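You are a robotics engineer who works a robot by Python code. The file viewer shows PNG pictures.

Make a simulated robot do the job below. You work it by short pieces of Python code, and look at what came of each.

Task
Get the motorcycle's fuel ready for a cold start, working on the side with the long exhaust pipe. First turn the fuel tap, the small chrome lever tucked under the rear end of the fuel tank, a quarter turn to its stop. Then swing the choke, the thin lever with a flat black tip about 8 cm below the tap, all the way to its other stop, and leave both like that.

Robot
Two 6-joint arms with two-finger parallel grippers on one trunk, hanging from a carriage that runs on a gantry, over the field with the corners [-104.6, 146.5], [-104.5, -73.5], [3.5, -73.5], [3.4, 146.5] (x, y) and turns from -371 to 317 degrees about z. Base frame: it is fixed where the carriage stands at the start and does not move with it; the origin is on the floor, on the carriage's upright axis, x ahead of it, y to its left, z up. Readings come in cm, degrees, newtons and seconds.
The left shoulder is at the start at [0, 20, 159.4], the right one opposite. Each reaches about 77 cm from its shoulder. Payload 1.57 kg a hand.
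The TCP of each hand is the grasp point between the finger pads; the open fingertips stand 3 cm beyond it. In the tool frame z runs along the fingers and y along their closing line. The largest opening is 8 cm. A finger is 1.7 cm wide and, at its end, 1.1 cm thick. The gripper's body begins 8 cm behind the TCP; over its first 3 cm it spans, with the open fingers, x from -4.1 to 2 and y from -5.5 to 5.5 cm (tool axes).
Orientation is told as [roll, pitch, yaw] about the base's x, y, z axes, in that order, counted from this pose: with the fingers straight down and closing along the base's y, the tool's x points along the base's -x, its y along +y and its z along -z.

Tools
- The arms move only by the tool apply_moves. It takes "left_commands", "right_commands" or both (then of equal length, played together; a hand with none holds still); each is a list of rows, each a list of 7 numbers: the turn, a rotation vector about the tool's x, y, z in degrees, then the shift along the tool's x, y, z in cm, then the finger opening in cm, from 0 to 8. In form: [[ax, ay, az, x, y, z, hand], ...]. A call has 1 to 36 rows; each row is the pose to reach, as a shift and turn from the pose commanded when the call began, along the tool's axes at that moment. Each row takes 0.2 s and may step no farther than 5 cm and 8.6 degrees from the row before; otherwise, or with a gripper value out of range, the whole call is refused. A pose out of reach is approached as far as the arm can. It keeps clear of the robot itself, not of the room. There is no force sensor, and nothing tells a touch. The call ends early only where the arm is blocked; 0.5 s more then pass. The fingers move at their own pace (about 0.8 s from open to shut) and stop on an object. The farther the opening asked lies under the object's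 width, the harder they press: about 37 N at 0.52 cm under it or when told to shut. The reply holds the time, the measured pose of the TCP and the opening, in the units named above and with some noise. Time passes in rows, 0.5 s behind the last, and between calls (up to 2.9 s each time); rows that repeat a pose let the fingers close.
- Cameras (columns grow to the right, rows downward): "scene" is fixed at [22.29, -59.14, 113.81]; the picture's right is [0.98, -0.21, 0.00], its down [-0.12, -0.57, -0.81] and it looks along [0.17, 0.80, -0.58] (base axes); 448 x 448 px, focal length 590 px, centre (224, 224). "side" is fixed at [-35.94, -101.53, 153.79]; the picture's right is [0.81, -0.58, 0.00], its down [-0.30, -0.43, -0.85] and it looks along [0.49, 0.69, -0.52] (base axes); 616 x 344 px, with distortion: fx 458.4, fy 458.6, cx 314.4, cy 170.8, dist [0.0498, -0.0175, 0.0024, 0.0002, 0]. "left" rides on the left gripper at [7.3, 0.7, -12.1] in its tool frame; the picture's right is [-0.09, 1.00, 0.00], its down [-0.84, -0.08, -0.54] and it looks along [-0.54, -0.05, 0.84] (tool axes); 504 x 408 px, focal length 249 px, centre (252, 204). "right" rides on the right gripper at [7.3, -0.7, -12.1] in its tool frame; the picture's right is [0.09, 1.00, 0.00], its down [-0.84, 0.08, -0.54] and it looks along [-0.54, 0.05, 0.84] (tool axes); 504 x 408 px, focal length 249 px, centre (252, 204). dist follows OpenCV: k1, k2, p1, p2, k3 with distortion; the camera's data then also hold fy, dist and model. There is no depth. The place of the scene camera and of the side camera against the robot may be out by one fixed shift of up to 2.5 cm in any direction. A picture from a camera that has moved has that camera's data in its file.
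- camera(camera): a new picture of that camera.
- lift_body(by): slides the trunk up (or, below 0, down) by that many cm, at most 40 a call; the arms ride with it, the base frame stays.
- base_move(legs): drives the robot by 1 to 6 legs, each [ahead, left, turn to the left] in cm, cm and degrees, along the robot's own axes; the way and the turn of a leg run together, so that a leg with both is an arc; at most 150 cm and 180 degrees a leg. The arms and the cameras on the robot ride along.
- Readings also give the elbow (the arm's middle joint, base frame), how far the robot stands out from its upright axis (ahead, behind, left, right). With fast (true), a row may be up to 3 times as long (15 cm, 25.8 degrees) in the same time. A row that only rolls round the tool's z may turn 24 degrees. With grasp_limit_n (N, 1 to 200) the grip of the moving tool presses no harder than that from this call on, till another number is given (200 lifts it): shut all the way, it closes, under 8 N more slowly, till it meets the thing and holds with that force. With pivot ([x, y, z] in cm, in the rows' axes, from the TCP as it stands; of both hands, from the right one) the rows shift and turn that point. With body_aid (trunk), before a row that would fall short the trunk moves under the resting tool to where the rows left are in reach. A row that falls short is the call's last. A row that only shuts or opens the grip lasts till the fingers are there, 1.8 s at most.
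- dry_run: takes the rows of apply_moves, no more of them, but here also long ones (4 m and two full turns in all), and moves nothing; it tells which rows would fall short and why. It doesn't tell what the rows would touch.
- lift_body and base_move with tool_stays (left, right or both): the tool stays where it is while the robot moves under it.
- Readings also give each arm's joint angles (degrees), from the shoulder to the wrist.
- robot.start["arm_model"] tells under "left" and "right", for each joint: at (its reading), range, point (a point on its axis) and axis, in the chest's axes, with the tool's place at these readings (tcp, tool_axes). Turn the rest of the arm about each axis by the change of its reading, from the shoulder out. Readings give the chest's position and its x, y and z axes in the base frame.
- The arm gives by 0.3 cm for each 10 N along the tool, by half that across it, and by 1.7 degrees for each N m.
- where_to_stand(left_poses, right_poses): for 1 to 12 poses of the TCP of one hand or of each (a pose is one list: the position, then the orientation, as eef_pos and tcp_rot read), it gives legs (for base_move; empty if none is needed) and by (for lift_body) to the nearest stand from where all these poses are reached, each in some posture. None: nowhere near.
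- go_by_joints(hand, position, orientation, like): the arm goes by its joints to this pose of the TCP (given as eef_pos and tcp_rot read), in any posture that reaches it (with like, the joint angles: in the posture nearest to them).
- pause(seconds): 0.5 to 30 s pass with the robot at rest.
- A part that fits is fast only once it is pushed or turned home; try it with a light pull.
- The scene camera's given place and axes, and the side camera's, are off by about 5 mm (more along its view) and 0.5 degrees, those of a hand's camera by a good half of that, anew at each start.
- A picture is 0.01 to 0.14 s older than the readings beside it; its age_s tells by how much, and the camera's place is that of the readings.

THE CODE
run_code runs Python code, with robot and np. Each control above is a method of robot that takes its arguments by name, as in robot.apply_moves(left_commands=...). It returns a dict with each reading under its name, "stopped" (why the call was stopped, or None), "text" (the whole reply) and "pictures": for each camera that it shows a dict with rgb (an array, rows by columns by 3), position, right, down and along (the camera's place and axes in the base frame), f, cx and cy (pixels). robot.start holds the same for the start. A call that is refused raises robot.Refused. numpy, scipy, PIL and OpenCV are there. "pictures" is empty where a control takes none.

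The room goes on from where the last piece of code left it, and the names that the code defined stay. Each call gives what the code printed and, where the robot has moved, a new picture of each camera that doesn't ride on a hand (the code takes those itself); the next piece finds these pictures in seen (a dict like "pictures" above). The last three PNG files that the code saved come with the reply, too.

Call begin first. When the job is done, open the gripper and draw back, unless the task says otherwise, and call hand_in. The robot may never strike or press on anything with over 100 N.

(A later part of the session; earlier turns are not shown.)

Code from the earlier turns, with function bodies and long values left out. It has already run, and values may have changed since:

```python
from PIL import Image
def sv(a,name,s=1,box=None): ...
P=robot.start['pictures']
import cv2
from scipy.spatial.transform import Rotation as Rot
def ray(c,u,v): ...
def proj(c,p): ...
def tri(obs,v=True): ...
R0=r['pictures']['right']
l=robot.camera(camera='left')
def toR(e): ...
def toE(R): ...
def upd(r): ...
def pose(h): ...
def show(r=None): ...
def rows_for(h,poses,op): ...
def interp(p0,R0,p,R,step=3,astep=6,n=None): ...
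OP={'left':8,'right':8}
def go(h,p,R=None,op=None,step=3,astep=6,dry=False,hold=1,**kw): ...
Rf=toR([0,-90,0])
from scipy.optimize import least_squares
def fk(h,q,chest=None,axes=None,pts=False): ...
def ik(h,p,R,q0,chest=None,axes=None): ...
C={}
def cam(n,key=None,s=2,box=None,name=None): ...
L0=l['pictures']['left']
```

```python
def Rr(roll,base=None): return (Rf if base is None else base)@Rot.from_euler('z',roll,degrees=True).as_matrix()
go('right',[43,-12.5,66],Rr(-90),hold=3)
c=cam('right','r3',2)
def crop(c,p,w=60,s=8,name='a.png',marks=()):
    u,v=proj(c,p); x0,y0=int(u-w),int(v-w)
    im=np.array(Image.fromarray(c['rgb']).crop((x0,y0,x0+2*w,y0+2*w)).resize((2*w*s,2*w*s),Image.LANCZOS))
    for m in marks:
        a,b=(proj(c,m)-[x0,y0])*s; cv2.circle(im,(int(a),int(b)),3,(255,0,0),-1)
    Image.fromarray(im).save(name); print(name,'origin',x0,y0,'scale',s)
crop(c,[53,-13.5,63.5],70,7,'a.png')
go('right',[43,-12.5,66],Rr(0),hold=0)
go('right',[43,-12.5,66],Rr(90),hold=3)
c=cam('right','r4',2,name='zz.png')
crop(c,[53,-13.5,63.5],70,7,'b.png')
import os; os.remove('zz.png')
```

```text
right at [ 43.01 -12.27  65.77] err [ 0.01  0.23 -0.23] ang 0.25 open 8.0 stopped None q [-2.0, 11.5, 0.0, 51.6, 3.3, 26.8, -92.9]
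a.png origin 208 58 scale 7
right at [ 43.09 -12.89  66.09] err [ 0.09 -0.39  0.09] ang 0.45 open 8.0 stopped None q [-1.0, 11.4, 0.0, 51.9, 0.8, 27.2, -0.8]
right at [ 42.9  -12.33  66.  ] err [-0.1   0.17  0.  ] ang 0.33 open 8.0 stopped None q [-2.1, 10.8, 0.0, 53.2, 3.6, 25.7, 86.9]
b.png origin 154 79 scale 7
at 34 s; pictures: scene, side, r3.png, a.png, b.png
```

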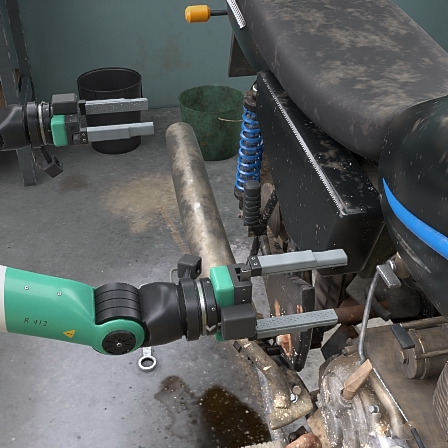

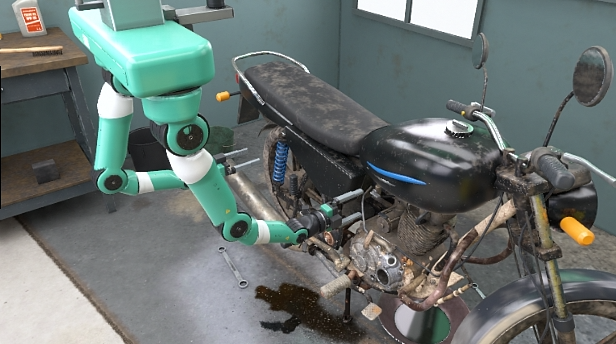

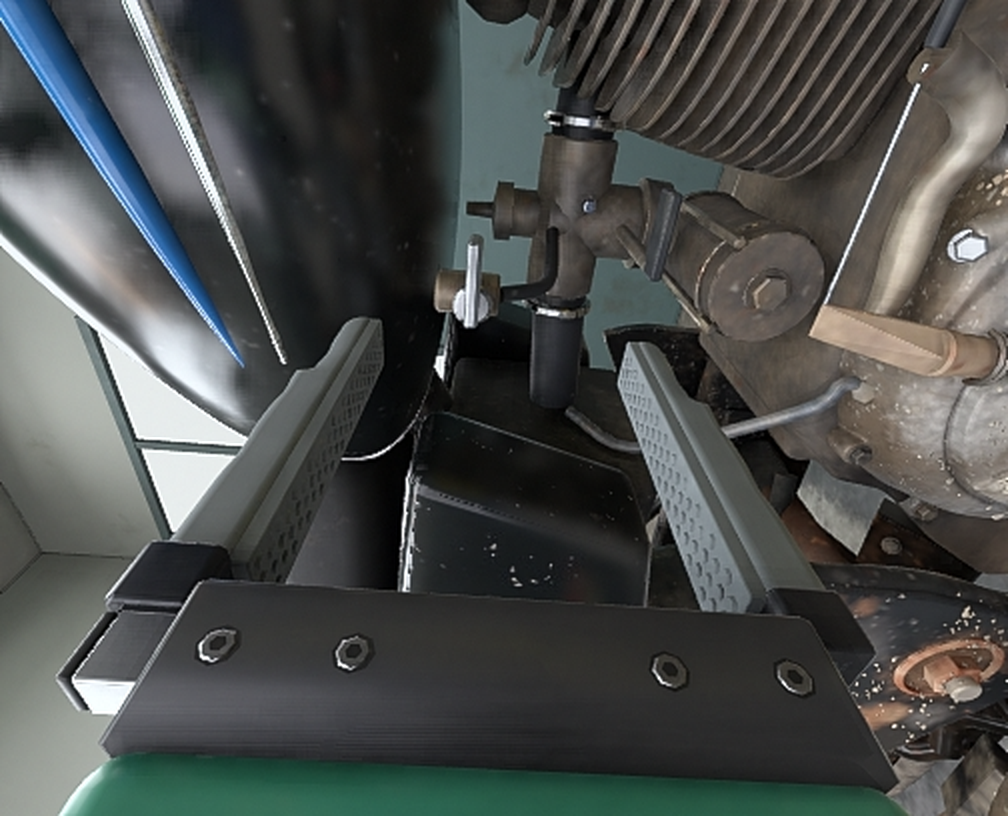

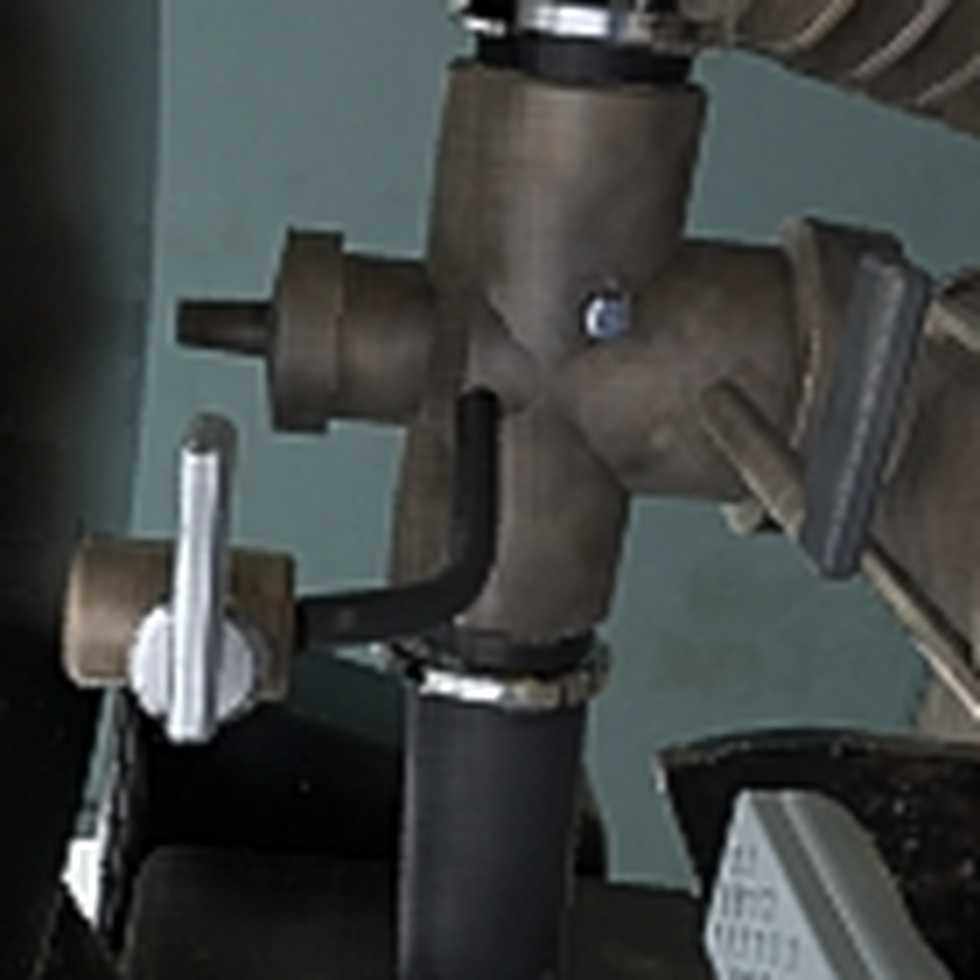

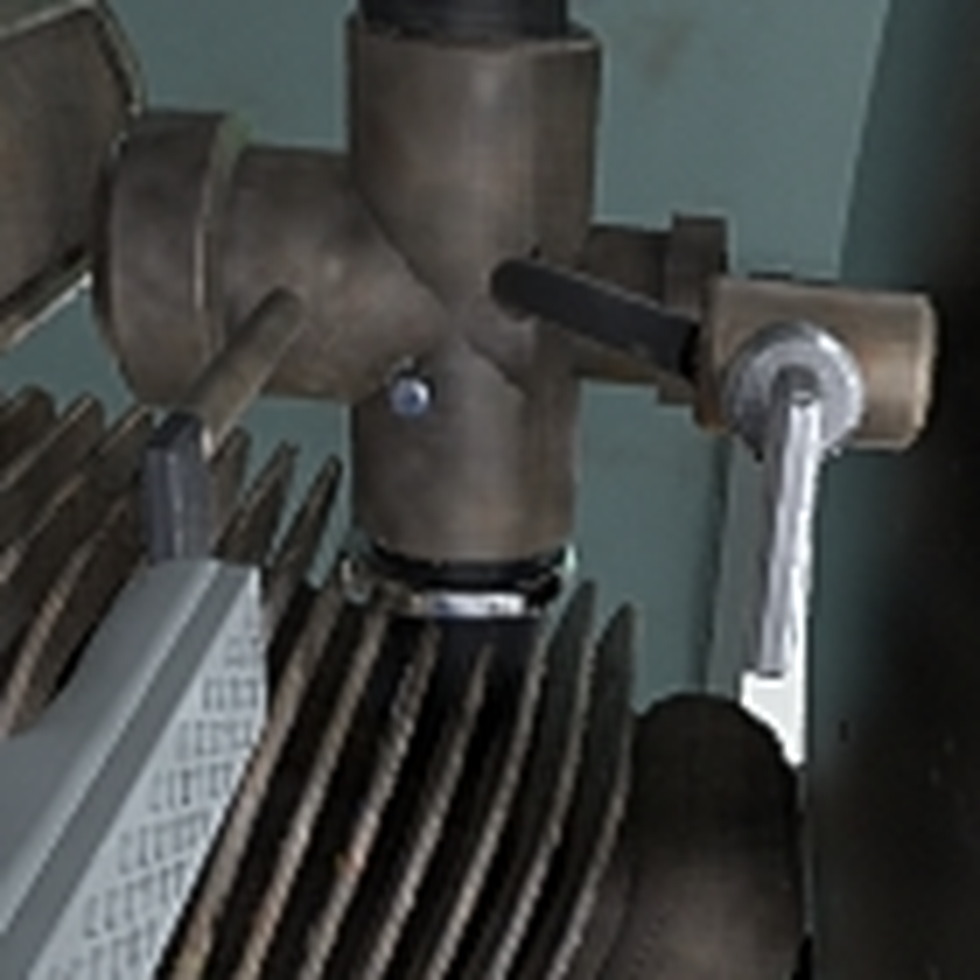

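```python
def o2(x,y): return (C['r2'],170+x/6,y/6)
def o3(x,y): return (C['r3'],208+x/7,58+y/7)
def o4(x,y): return (C['r4'],154+x/7,79+y/7)
print('tap tip outer');t1=tri([o2(358,1078),o3(200,448),o4(768,675)])
print('tap root outer');t0=tri([o2(590,1092),o3(190,742),o4(803,395)])
print('tap tip inner');tri([o2(372,1025),o3(212,418)])
print('hub');tri([o2(552,1062),o3(192,665),o4(797,388)])
print('screw');tri([o2(413,555),o3(603,316),o4(409,396)])
print('rod root');k0=tri([o2(483,430),o3(718,398),o4(287,303)])
print('paddle root outer');k1=tri([o2(503,490),o3(843,572),o4(160,452)])
print('paddle tip outer');k2=tri([o2(243,462),o3(912,275)])
print('paddle tip inner');tri([o2(255,440),o3(880,260)])
print('paddle root inner');tri([o3(818,545),o4(183,418)])
print('body top');tri([o3(65,615),o4(935,370)])
print('body bottom');tri([o3(297,622),o4(703,350)])
print('carb top pin');tri([o2(450,878),o3(178,322)])
```

```text
tap tip outer
[ 50.15 -14.5   67.24] [[0.8, -0.8], [-0.9, 0.0], [-0.1, 0.9]]
tap root outer
[ 50.24 -10.97  67.2 ] [[0.1, -0.8], [-1.4, 0.5], [-0.6, 0.6]]
tap tip inner
[ 51.6  -14.46  67.11] [[-0.1, -0.1], [-0.1, 0.1]]
hub
[ 51.58 -11.41  67.3 ] [[1.1, -1.7], [-1.7, 0.5], [-0.0, 1.8]]
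screw
[ 59.97 -14.54  61.37] [[-0.0, 0.0], [-0.6, -0.0], [-0.6, 0.0]]
rod root
[ 60.55 -13.37  59.2 ] [[0.4, -0.2], [-1.0, -0.2], [-0.8, 0.4]]
paddle root outer
[ 52.4  -13.11  59.21] [[-0.0, -0.5], [-1.3, 0.2], [-0.8, 0.4]]
paddle tip outer
[ 52.31 -16.64  59.24] [[0.1, 0.1], [0.1, -0.1]]
paddle tip inner
[ 53.78 -16.62  59.14] [[0.7, 0.6], [0.7, -0.7]]
paddle root inner
[ 53.7  -13.07  59.17] [[-1.0, -0.1], [-1.0, 0.1]]
body top
[ 53.21 -11.35  69.05] [[-1.4, 0.1], [-1.4, -0.1]]
body bottom
[ 53.47 -11.45  66.  ] [[-1.7, 0.0], [-1.7, 0.0]]
carb top pin
[ 61.59 -13.42  68.09] [[-0.5, -0.5], [-0.5, 0.7]]
at 34 s; pictures: none, as the robot has not moved
```

```python
def camR(c): return np.c_[c['right'],c['down'],c['along']]
def adj(c,x):
    Rc=camR(c); R2=Rc@Rot.from_rotvec(np.radians(x[3:6])).as_matrix()
    d=dict(c); d['position']=c['position']+Rc@x[:3]; d['right'],d['down'],d['along']=R2.T; return d
def o0(x,y): return (C['r0'],200+x/6,170+y/6)
def o1(x,y): return (C['r1'],200+x/7,y/7)
OBS={'t1':[o2(358,1078),o3(200,448),o4(768,675),o1(272,657),o0(348,596)],
't0':[o2(590,1092),o3(190,742),o4(803,395),o0(452,603),o1(450,671)],
'screw':[o2(413,555),o3(603,316),o4(409,396),o1(303,296),o0(316,656)],
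'k0':[o2(483,430),o3(718,398),o4(287,303)],
'k1':[o2(503,490),o3(843,572),o4(160,452),o1(385,163),o0(374,477)],
'k2':[o2(243,462),o3(912,275),o1(185,147),o0(283,473)],
'pin':[o2(450,878),o3(178,322)],
'bolt':[(C['r3'],967/2,246/2),o0(303,266)],
'starter':[(C['r3'],770/2,292/2),o0(388,428)],
}
keys=list(OBS); X0=np.r_[np.zeros(6),np.concatenate([tri(OBS[k],False) for k in keys])]
def res(X):
    out=[X[:3]/0.25,X[3:6]/0.3]
    for i,k in enumerate(keys):
        for c,u,v in OBS[k]: out.append((proj(adj(c,X[:6]),X[6+3*i:9+3*i])-[u,v])/0.6)
    return np.concatenate(out)
s=least_squares(res,X0); MX=s.x[:6]; print(MX, np.sqrt(np.mean(s.fun**2)))
cov=np.linalg.inv(s.jac.T@s.jac); sd=np.sqrt(np.diag(cov))
for i,k in enumerate(keys): print(k,X0[6+3*i:9+3*i],s.x[6+3*i:9+3*i],sd[6+3*i:9+3*i])
p,R=pose('right')
c=adj(C['r4'],MX)
crop(c,p+R@[0,-4,2],30,14,'a.png',[p+R@[a,b,z] for a in(-.85,.85) for b in (-4,-5.1) for z in (3,0)])
crop(c,p+R@[0,4,2],30,14,'b.png',[p+R@[a,b,z] for a in(-.85,.85) for b in (4,5.1) for z in (3,0)])
```

```text
[ 0.01 -0.1   0.08  0.28 -0.12 -0.11] 0.6940756928115006
t1 [ 50.69 -14.49  67.46] [ 50.66 -14.54  67.28] [0.13 0.03 0.03]
t0 [ 50.78 -10.91  67.41] [ 50.77 -10.96  67.24] [0.13 0.03 0.03]
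screw [ 60.82 -14.57  61.42] [ 60.78 -14.62  61.26] [0.19 0.04 0.05]
k0 [ 60.55 -13.37  59.2 ] [ 61.39 -13.42  59.06] [0.22 0.04 0.06]
k1 [ 52.92 -13.06  59.22] [ 52.92 -13.13  59.1 ] [0.15 0.03 0.06]
k2 [ 53.12 -16.63  59.27] [ 52.88 -16.75  59.16] [0.17 0.05 0.06]
pin [ 61.59 -13.42  68.09] [ 62.54 -13.49  68.2 ] [0.33 0.07 0.08]
bolt [ 52.69 -15.82  46.09] [ 50.99 -16.2   47.88] [0.63 0.11 0.64]
starter [ 58.22 -11.38  50.53] [ 57.02 -11.85  51.37] [0.47 0.14 0.32]
a.png origin 158 148 scale 14
b.png origin 282 158 scale 14
at 34 s; pictures: a.png, b.png
```

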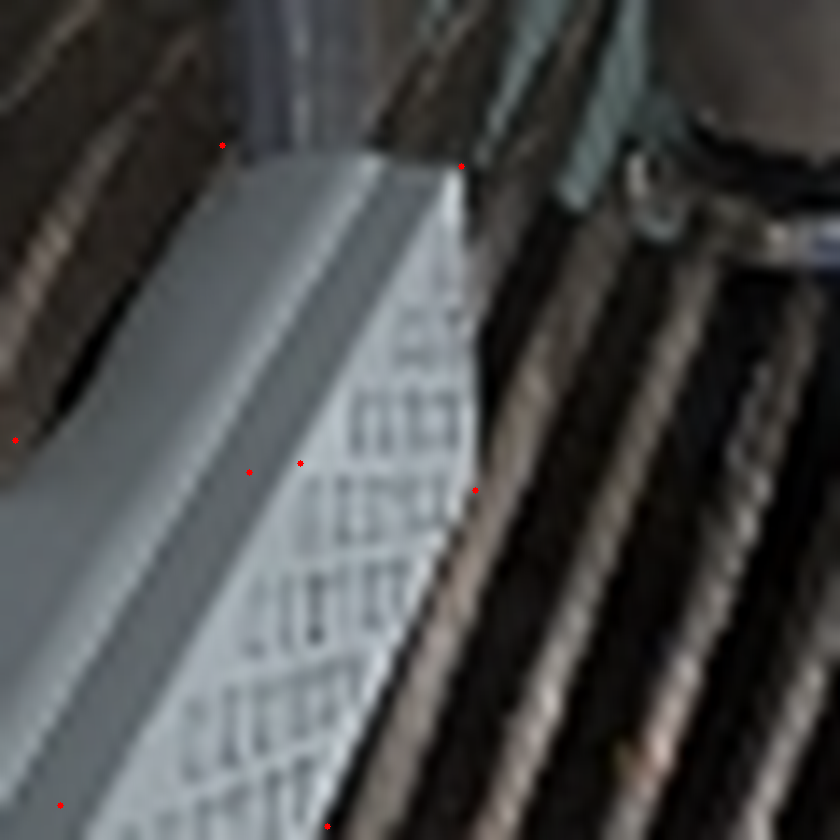

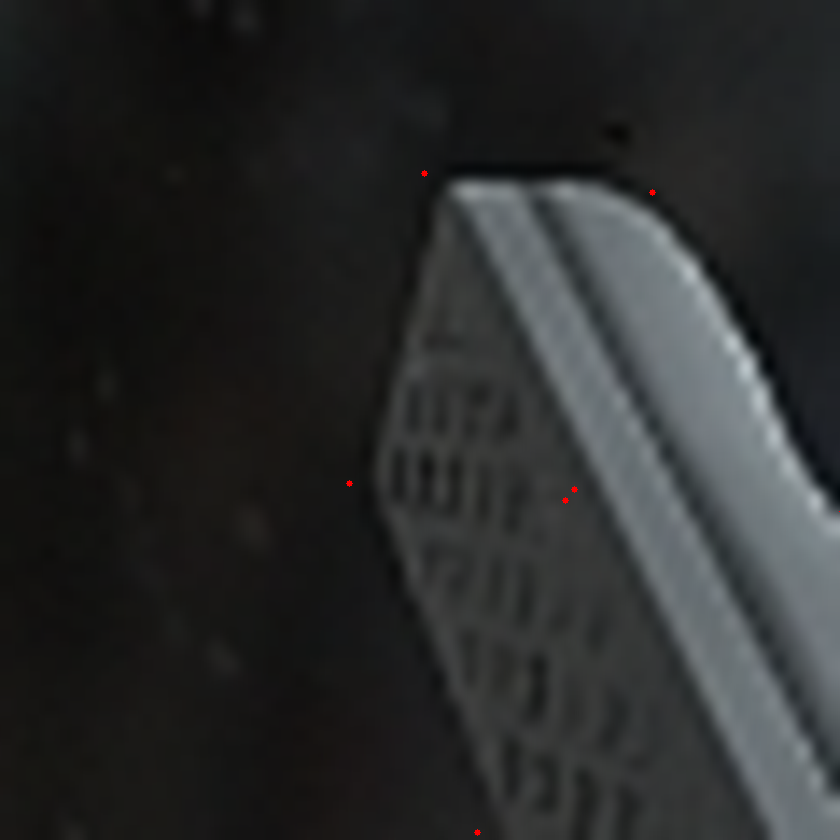

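```python
go('right',[40,-12.2,67.25],Rr(0),hold=0)
go('right',[40,-12.2,67.25],Rr(-90),op=2.2,hold=2)
upd(robot.base_move(legs=[[4,0,0]])); show()
go('right',[45.5,-12.2,67.25],Rr(-90),step=1,hold=3)
def look(key,p,w=60,s=8,name='a.png',marks=()):
    c=robot.camera(camera='right')['pictures']['right']; C[key]=c
    crop(adj(c,MX),p,w,s,name,marks); return c
T1=np.array([50.66,-14.54,67.28]);T0=np.array([50.77,-10.96,67.24]);HUB=np.array([52.1,-11.42,67.25])
look('r5',[50,-12,67],60,8,'a.png',[T1,T0,HUB])
```

```text
right at [ 40.1  -12.24  67.4 ] err [ 0.1  -0.04  0.15] ang 0.22 open 8.0 stopped None q [-2.5, 2.7, 0.0, 67.6, 5.9, 19.7, -5.5]
right at [ 39.97 -12.13  67.19] err [-0.03  0.07 -0.06] ang 0.41 open 2.23 stopped None q [-2.2, 2.8, 0.0, 66.8, 3.5, 20.7, -93.2]
stopped None
clock 42.2
left_eef_pos [29.72, 26.92, 71.18]
left_tcp_rot [96.6, -89.9, -97.0]
left_joint angles [1.9, -27.4, 0.0, 103.3, -7.2, 14.1, 6.9]
right_eef_pos [43.83, -12.29, 67.21]
right_tcp_rot [-90.3, 0.0, 90.3]
right_opening 2.23
right_joint angles [-2.2, 2.7, 0.0, 66.9, 3.4, 20.7, -93.1]
right_elbow [0.25, -12.85, 78.37]
chest position [-4.08, 6.84, 108.6]
robot x, y, heading [-4.22, 7.19, -0.8]
right at [ 45.22 -12.19  67.28] err [-0.28  0.01  0.03] ang 0.1 open 2.23 stopped None q [-2.5, 6.0, 0.0, 63.1, 5.2, 20.9, -94.7]
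a.png origin 195 109 scale 8
at 44 s; pictures: scene, side, a.png
```

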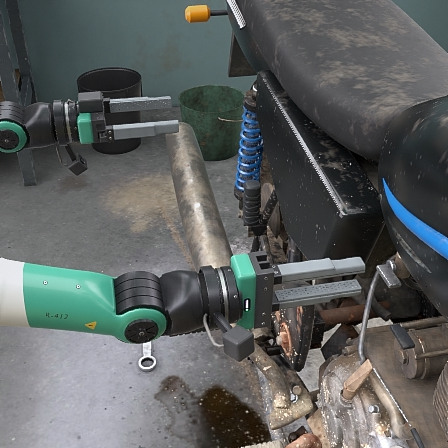

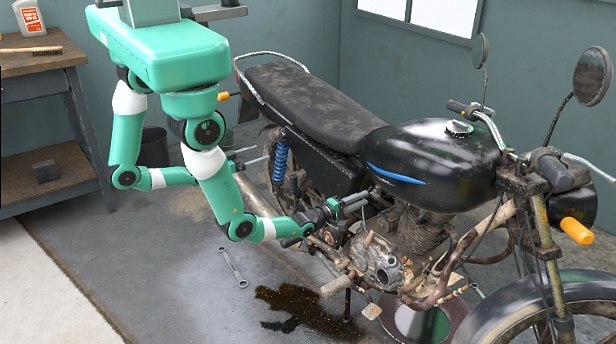

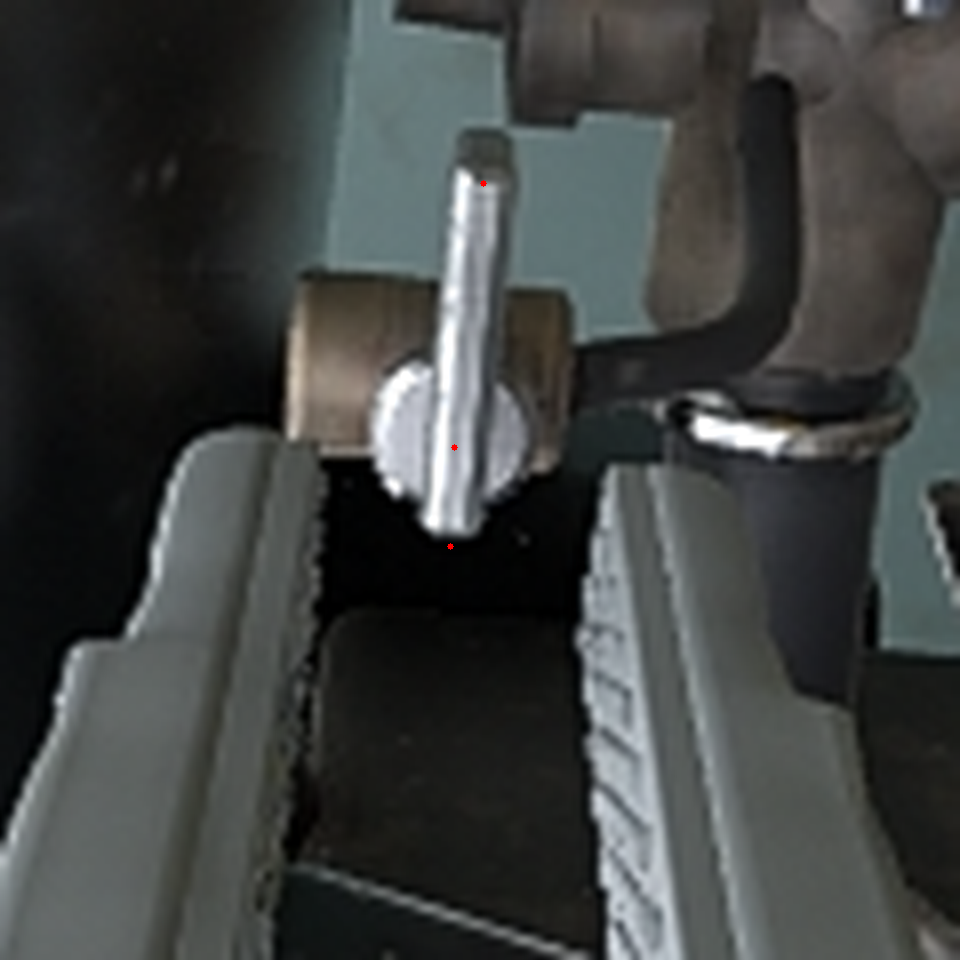

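```python
go('right',[48.7,-12.2,67.25],Rr(-90),step=0.6,hold=3)
for i in range(3):
    r=upd(robot.pause(seconds=0.5)); print(r['right_eef_pos'],r['right_tcp_rot'])
look('r6',[51,-12,67],50,9,'a.png',[T1,T0,HUB])
def scn(name='b.png',box=(330,230,448,370),s=7):
    c=robot.camera(camera='scene')['pictures']['scene']; sv(c['rgb'],name,s,box); return c
scn()
```

```text
right at [ 48.84 -12.23  67.3 ] err [ 0.14 -0.03  0.05] ang 0.1 open 2.23 stopped None q [-2.3, 14.5, 0.0, 51.0, 3.8, 24.6, -93.4]
[48.85, -12.23, 67.31] [-90.0, -0.1, 90.0]
[48.84, -12.23, 67.3] [-90.0, -0.1, 90.0]
[48.84, -12.23, 67.3] [-90.0, -0.1, 90.0]
a.png origin 207 136 scale 9
at 47 s; pictures: scene, side, a.png, b.png
```

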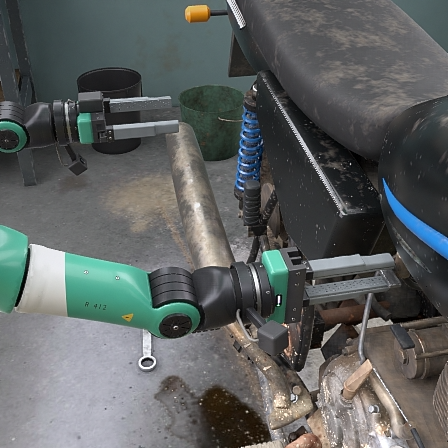

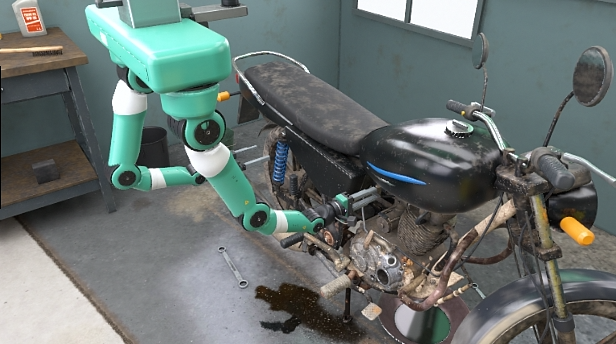

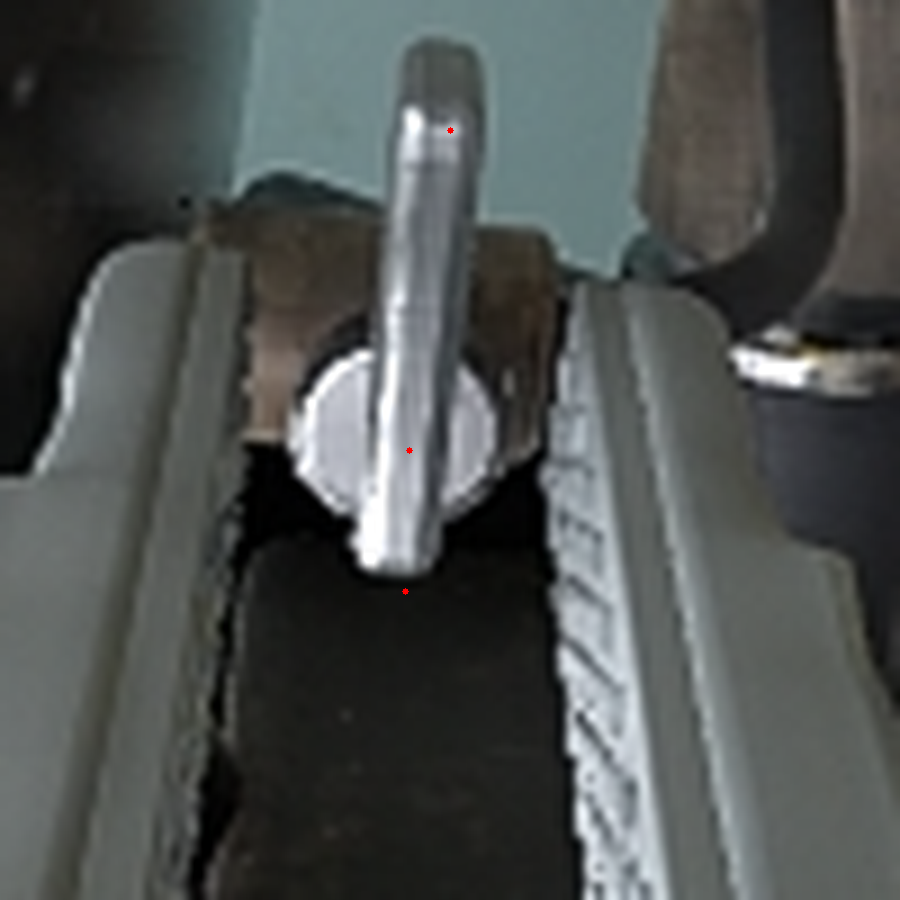

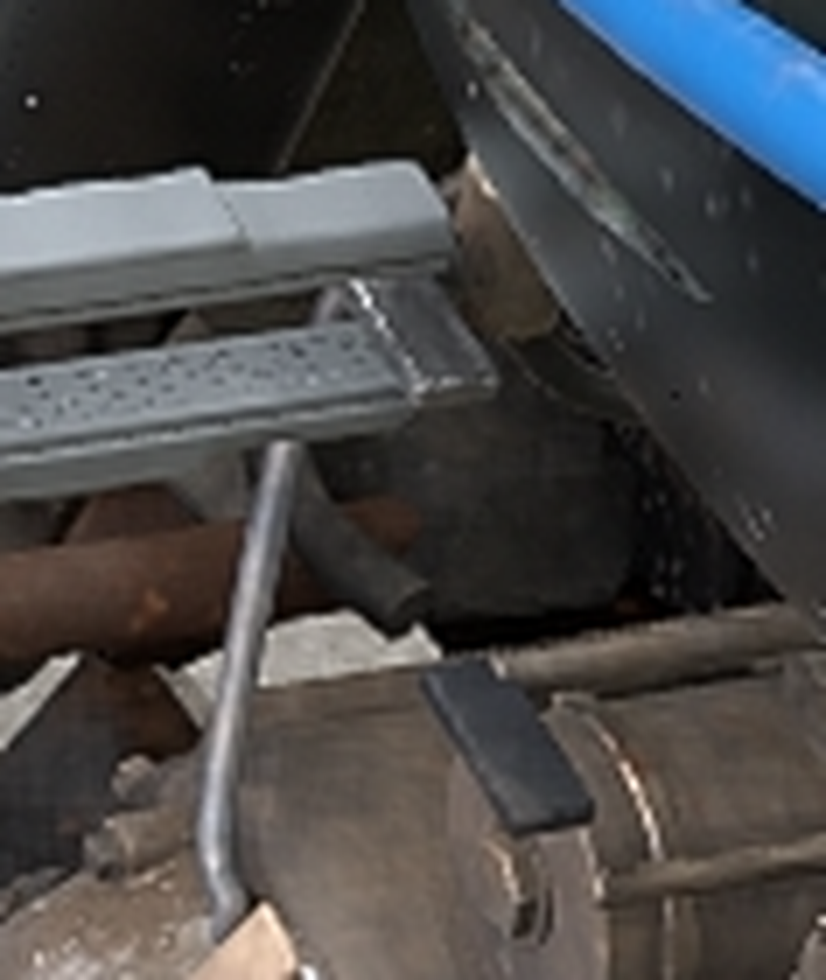

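```python
r=upd(robot.apply_moves(right_commands=[[0,0,0,0,0,0,0]]*4,grasp_limit_n=22)); OP['right']=0
print(r['right_opening'],r['right_eef_pos'],r['right_tcp_rot'],r['stopped'])
look('r7',[51,-12,67],50,9,'a.png',[T1,T0,HUB])
PIV=[-0.78,0,0]
def turn(a,piv,step=3,op=0,hold=2):
    n=int(np.ceil(abs(a)/step)); rows=[[0,0,a*(i+1)/n,0,0,0,op] for i in range(n)]; rows+=[rows[-1]]*hold
    r=upd(robot.apply_moves(right_commands=rows,pivot=piv))
    p,R=pose('right'); roll=np.degrees(np.arctan2(R[1,0],-R[2,0]))
    print('open',r['right_opening'],'p',p,'pivot',p+R@piv,'roll',round(roll,1),'z',R[:,2],r['stopped'],r['right_joint angles']); return r
if r['right_opening']<0.9:
    turn(15,PIV)
    look('r8',[51,-12,67],50,9,'b.png',[T1,T0,HUB])
```

```text
0.58 [48.84, -12.23, 67.26] [-89.9, 0.0, 89.9] None
a.png origin 206 133 scale 9
open 0.58 p [ 48.78 -12.21  66.9 ] pivot [ 48.78 -11.46  67.1 ] roll -75.3 z [ 1. -0. -0.] None [-2.4, 14.9, 0.0, 49.8, 4.3, 25.2, -79.2]
b.png origin 204 132 scale 9
at 51 s; pictures: scene, side, a.png, b.png
```

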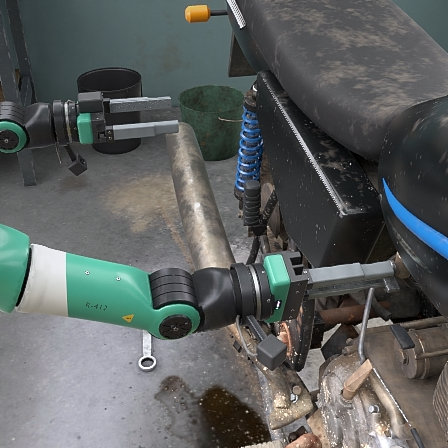

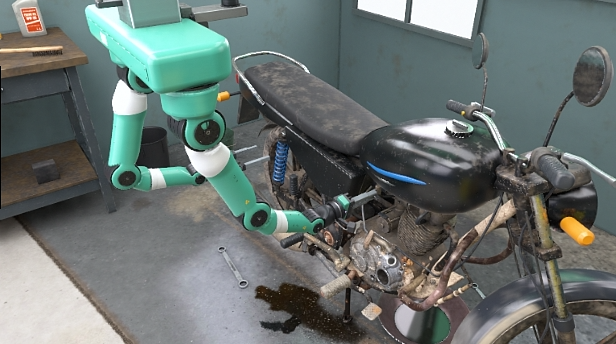

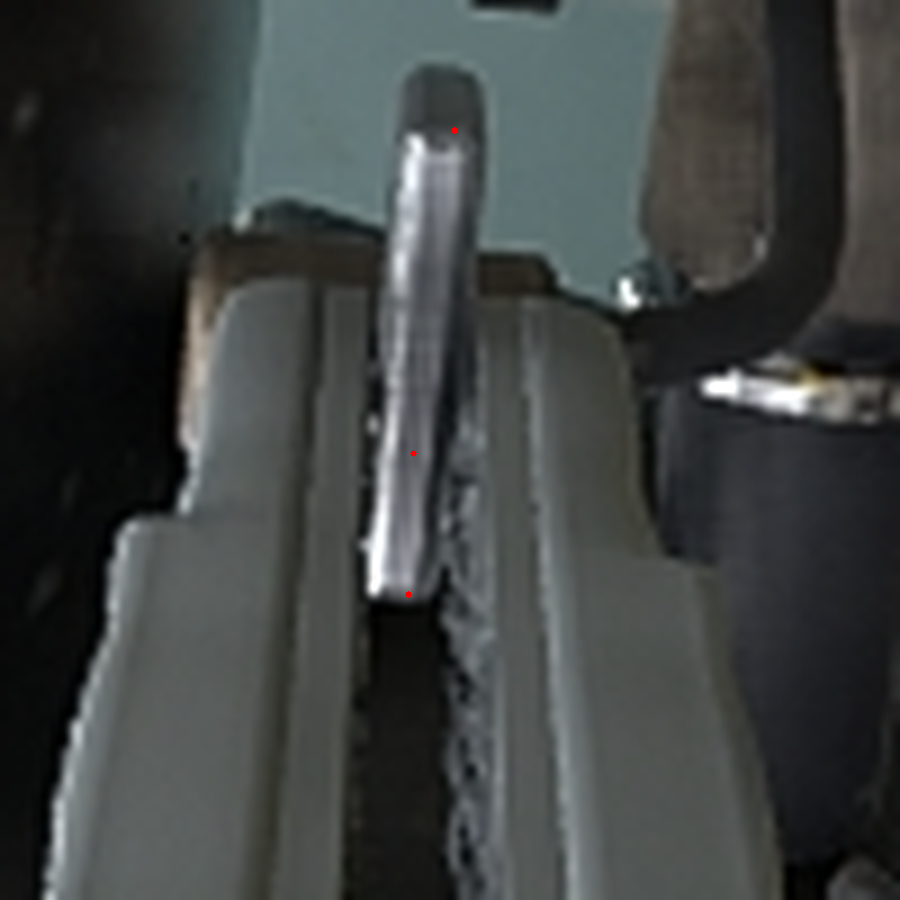

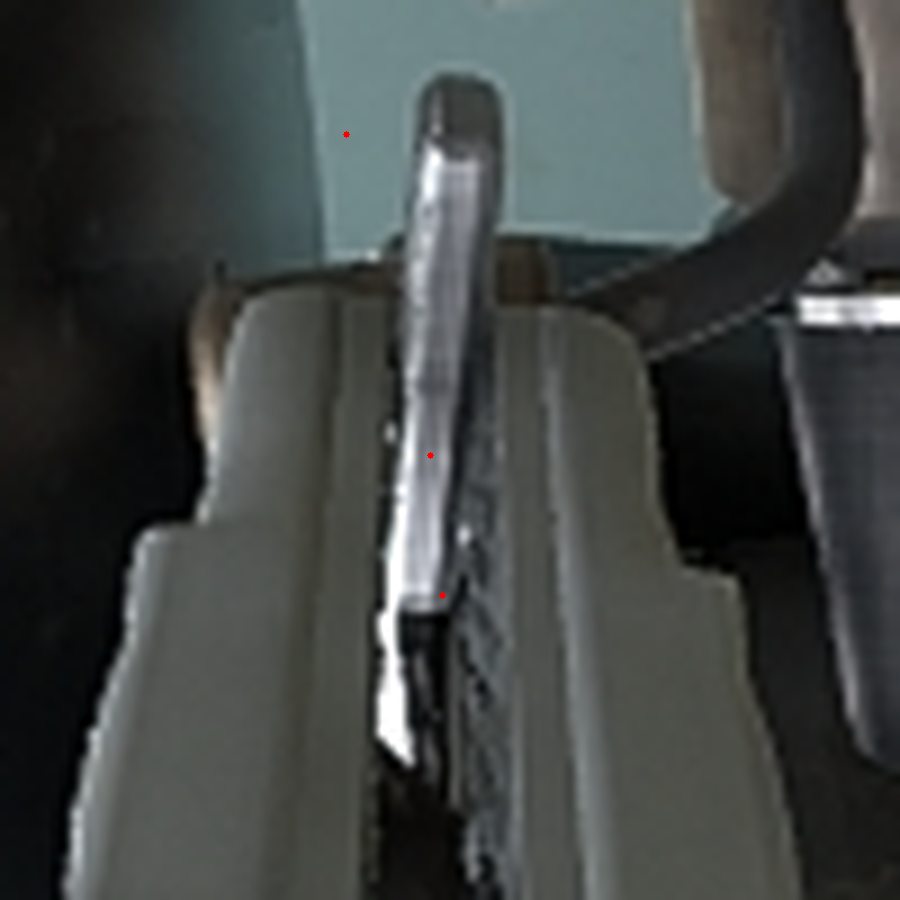

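```python
for a in (25,25,21):
    r=turn(a,PIV)
    if r['right_opening']>0.66 or r['stopped']: break
look('r9',[51,-11.5,66.5],50,9,'a.png',[HUB])
scn()
```

```text
open 0.58 p [ 48.92 -11.98  66.74] pivot [ 48.92 -11.38  67.24] roll -50.2 z [ 1.   -0.   -0.01] None [-2.7, 15.4, 0.0, 48.3, 5.0, 26.1, -54.7]
open 0.58 p [ 48.96 -11.75  66.57] pivot [ 48.97 -11.42  67.28] roll -25.0 z [ 1.   -0.   -0.01] None [-3.3, 15.6, 0.0, 47.6, 6.1, 26.6, -30.4]
open 0.58 p [ 48.98 -11.59  66.45] pivot [ 48.98 -11.53  67.23] roll -4.2 z [ 1. -0. -0.] None [-3.5, 15.8, 0.0, 46.9, 6.2, 27.2, -9.6]
a.png origin 201 132 scale 9
at 57 s; pictures: scene, side, a.png, b.png
```

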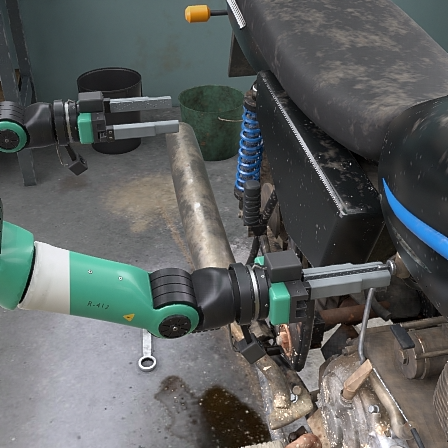

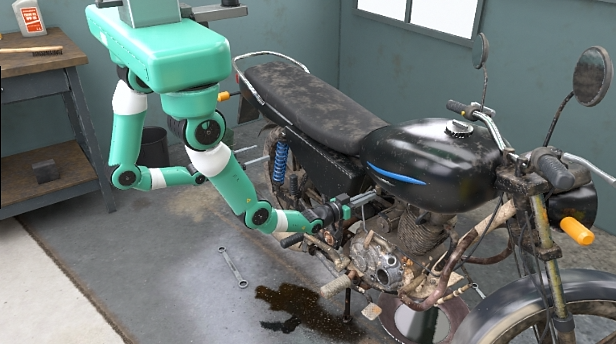

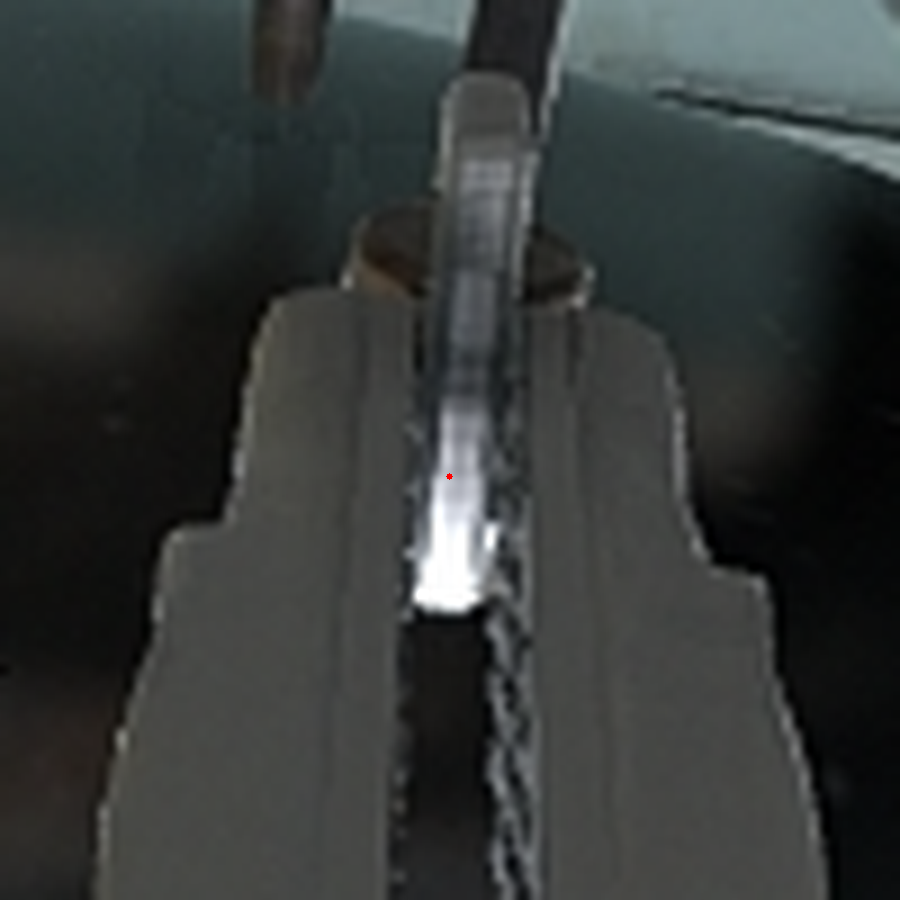

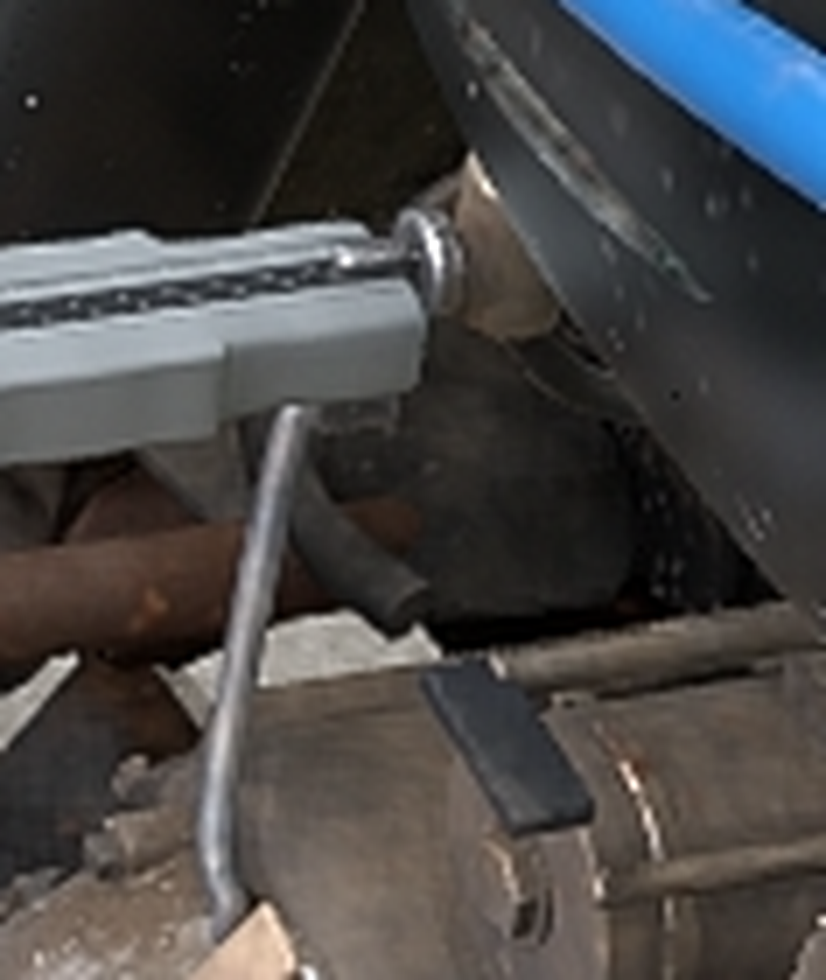

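```python
for i in range(4):
    r=turn(2.5,PIV,step=1.3)
    if r['right_opening']>0.62 or r['stopped']: break
look('r10',[51,-11.5,66.5],50,9,'a.png',[HUB])
```

```text
open 0.58 p [ 48.98 -11.56  66.44] pivot [ 48.98 -11.54  67.22] roll -1.6 z [ 1. -0. -0.] None [-3.6, 15.8, 0.0, 46.6, 6.4, 27.5, -7.3]
open 0.58 p [ 48.98 -11.54  66.44] pivot [ 48.98 -11.54  67.22] roll 0.2 z [ 1. -0. -0.] None [-3.7, 15.7, 0.0, 46.8, 6.4, 27.5, -5.5]
open 0.64 p [ 48.98 -11.54  66.45] pivot [ 48.98 -11.57  67.23] roll 2.1 z [ 1.  0. -0.] None [-3.8, 15.8, 0.0, 46.8, 6.7, 27.5, -3.8]
a.png origin 202 130 scale 9
at 61 s; pictures: scene, side, a.png
```

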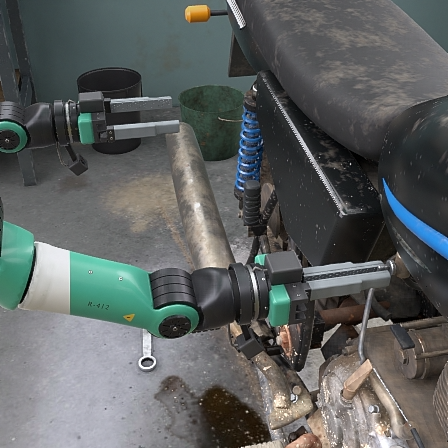

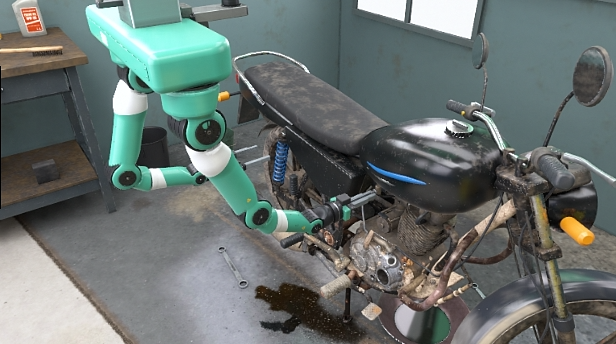

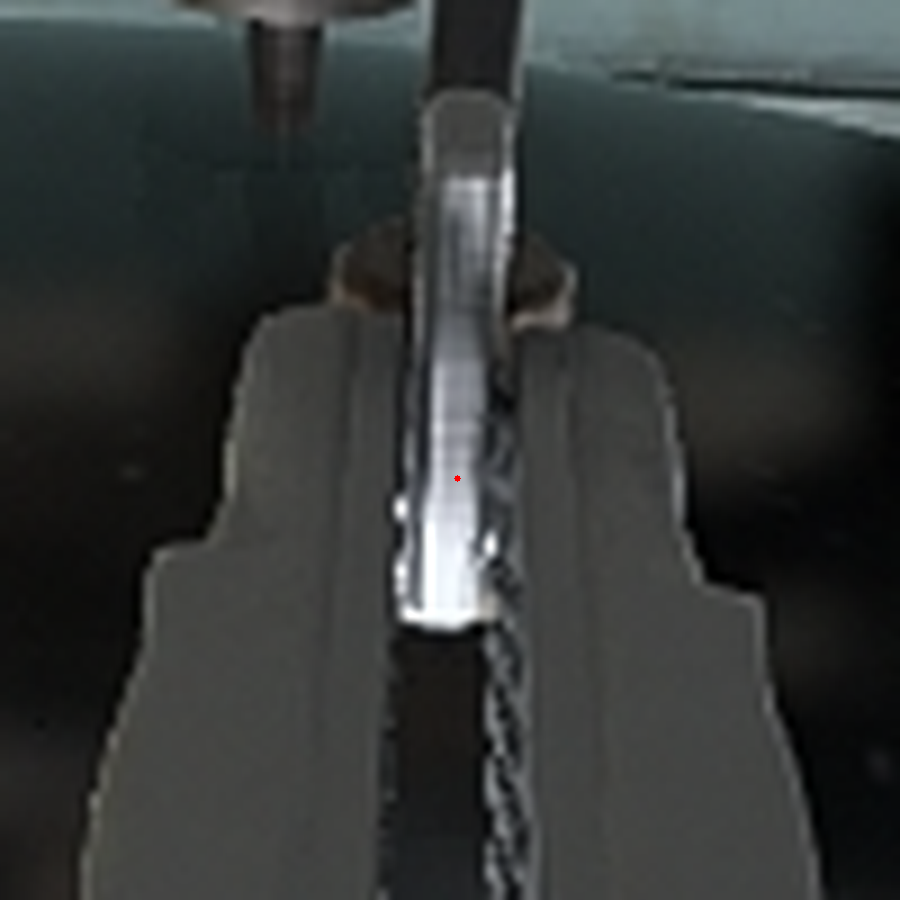

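```python
r=upd(robot.apply_moves(right_commands=[[0,0,0,0,0,0,2.4]]*3)); OP['right']=2.4
p,R=pose('right')
go('right',[44,p[1],p[2]],R,step=1,hold=1)
go('right',[43,-13,64],Rr(0),op=8,step=1,hold=3)
look('r11',[53,-13,63],70,7,'a.png',[HUB])
scn()
```

```text
right at [ 43.97 -11.39  66.44] err [-0.03 -0.11  0.05] ang 0.12 open 2.44 stopped None q [-4.3, 4.4, 0.0, 62.9, 9.1, 22.9, -5.1]
right at [ 43.13 -13.02  63.99] err [ 0.13 -0.02 -0.01] ang 0.14 open 7.94 stopped None q [-0.9, 5.9, 0.0, 53.9, 0.2, 30.1, 0.0]
a.png origin 182 61 scale 7
at 66 s; pictures: scene, side, a.png, b.png
```

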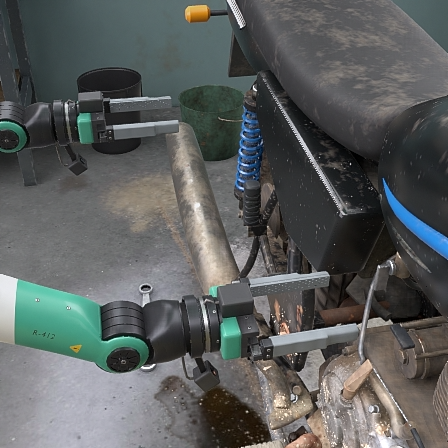

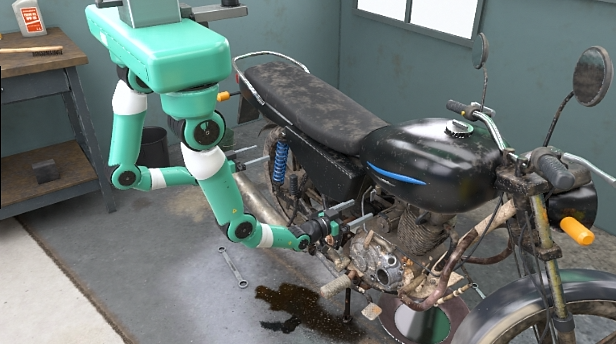

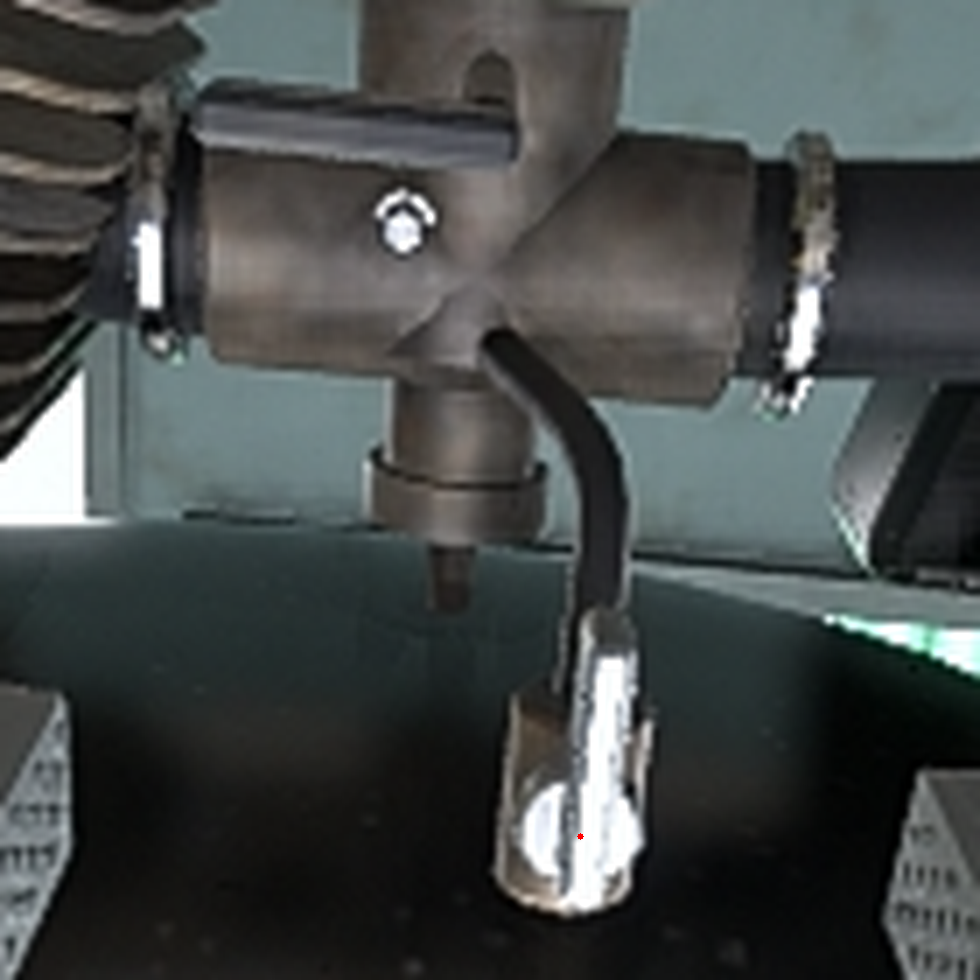

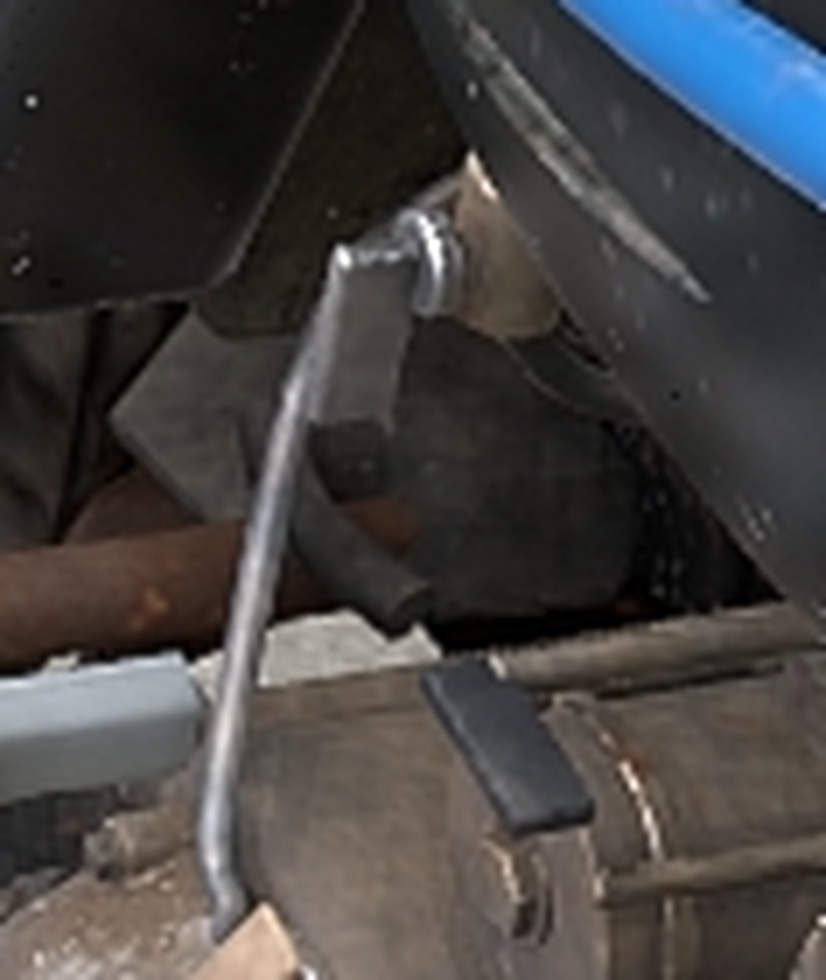

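```python
go('right',[41,-14.3,67.1],Rr(-90),op=2.2,hold=2)
upd(robot.lift_body(by=-8))
upd(robot.base_move(legs=[[3,0,0]])); show()
go('right',[47.5,-14.3,59.12],Rr(-90),step=1,hold=3)
K0=np.array([61.39,-13.42,59.06]);K1=np.array([52.92,-13.13,59.1]);K2=np.array([52.88,-16.75,59.16])
look('r12',[53,-14,59],70,7,'a.png',[K0,K1,K2])
sv(C['r12']['rgb'],'b.png',2)
```

```text
right at [ 41.04 -14.27  67.28] err [0.04 0.03 0.18] ang 0.33 open 2.2 stopped None q [2.5, -2.8, 0.0, 73.3, -10.3, 19.6, -80.4]
stopped None
clock 72.5
left_eef_pos [32.7, 26.95, 63.24]
left_tcp_rot [60.0, -89.9, -60.4]
left_joint angles [1.9, -27.4, 0.0, 103.4, -7.1, 14.0, 6.8]
right_eef_pos [44.05, -14.31, 59.05]
right_tcp_rot [-90.0, 0.1, 90.3]
right_opening 2.2
right_joint angles [2.5, -2.8, 0.0, 73.4, -10.2, 19.6, -80.4]
right_elbow [0.6, -13.65, 69.83]
chest position [-1.17, 6.85, 100.59]
robot x, y, heading [-1.47, 6.9, -0.4]
right at [ 47.41 -14.43  59.21] err [-0.09 -0.13  0.09] ang 0.33 open 2.2 stopped None q [2.3, 4.2, 0.0, 65.4, -9.2, 20.6, -81.5]
a.png origin 185 95 scale 7
at 74 s; pictures: scene, side, a.png, b.png
```

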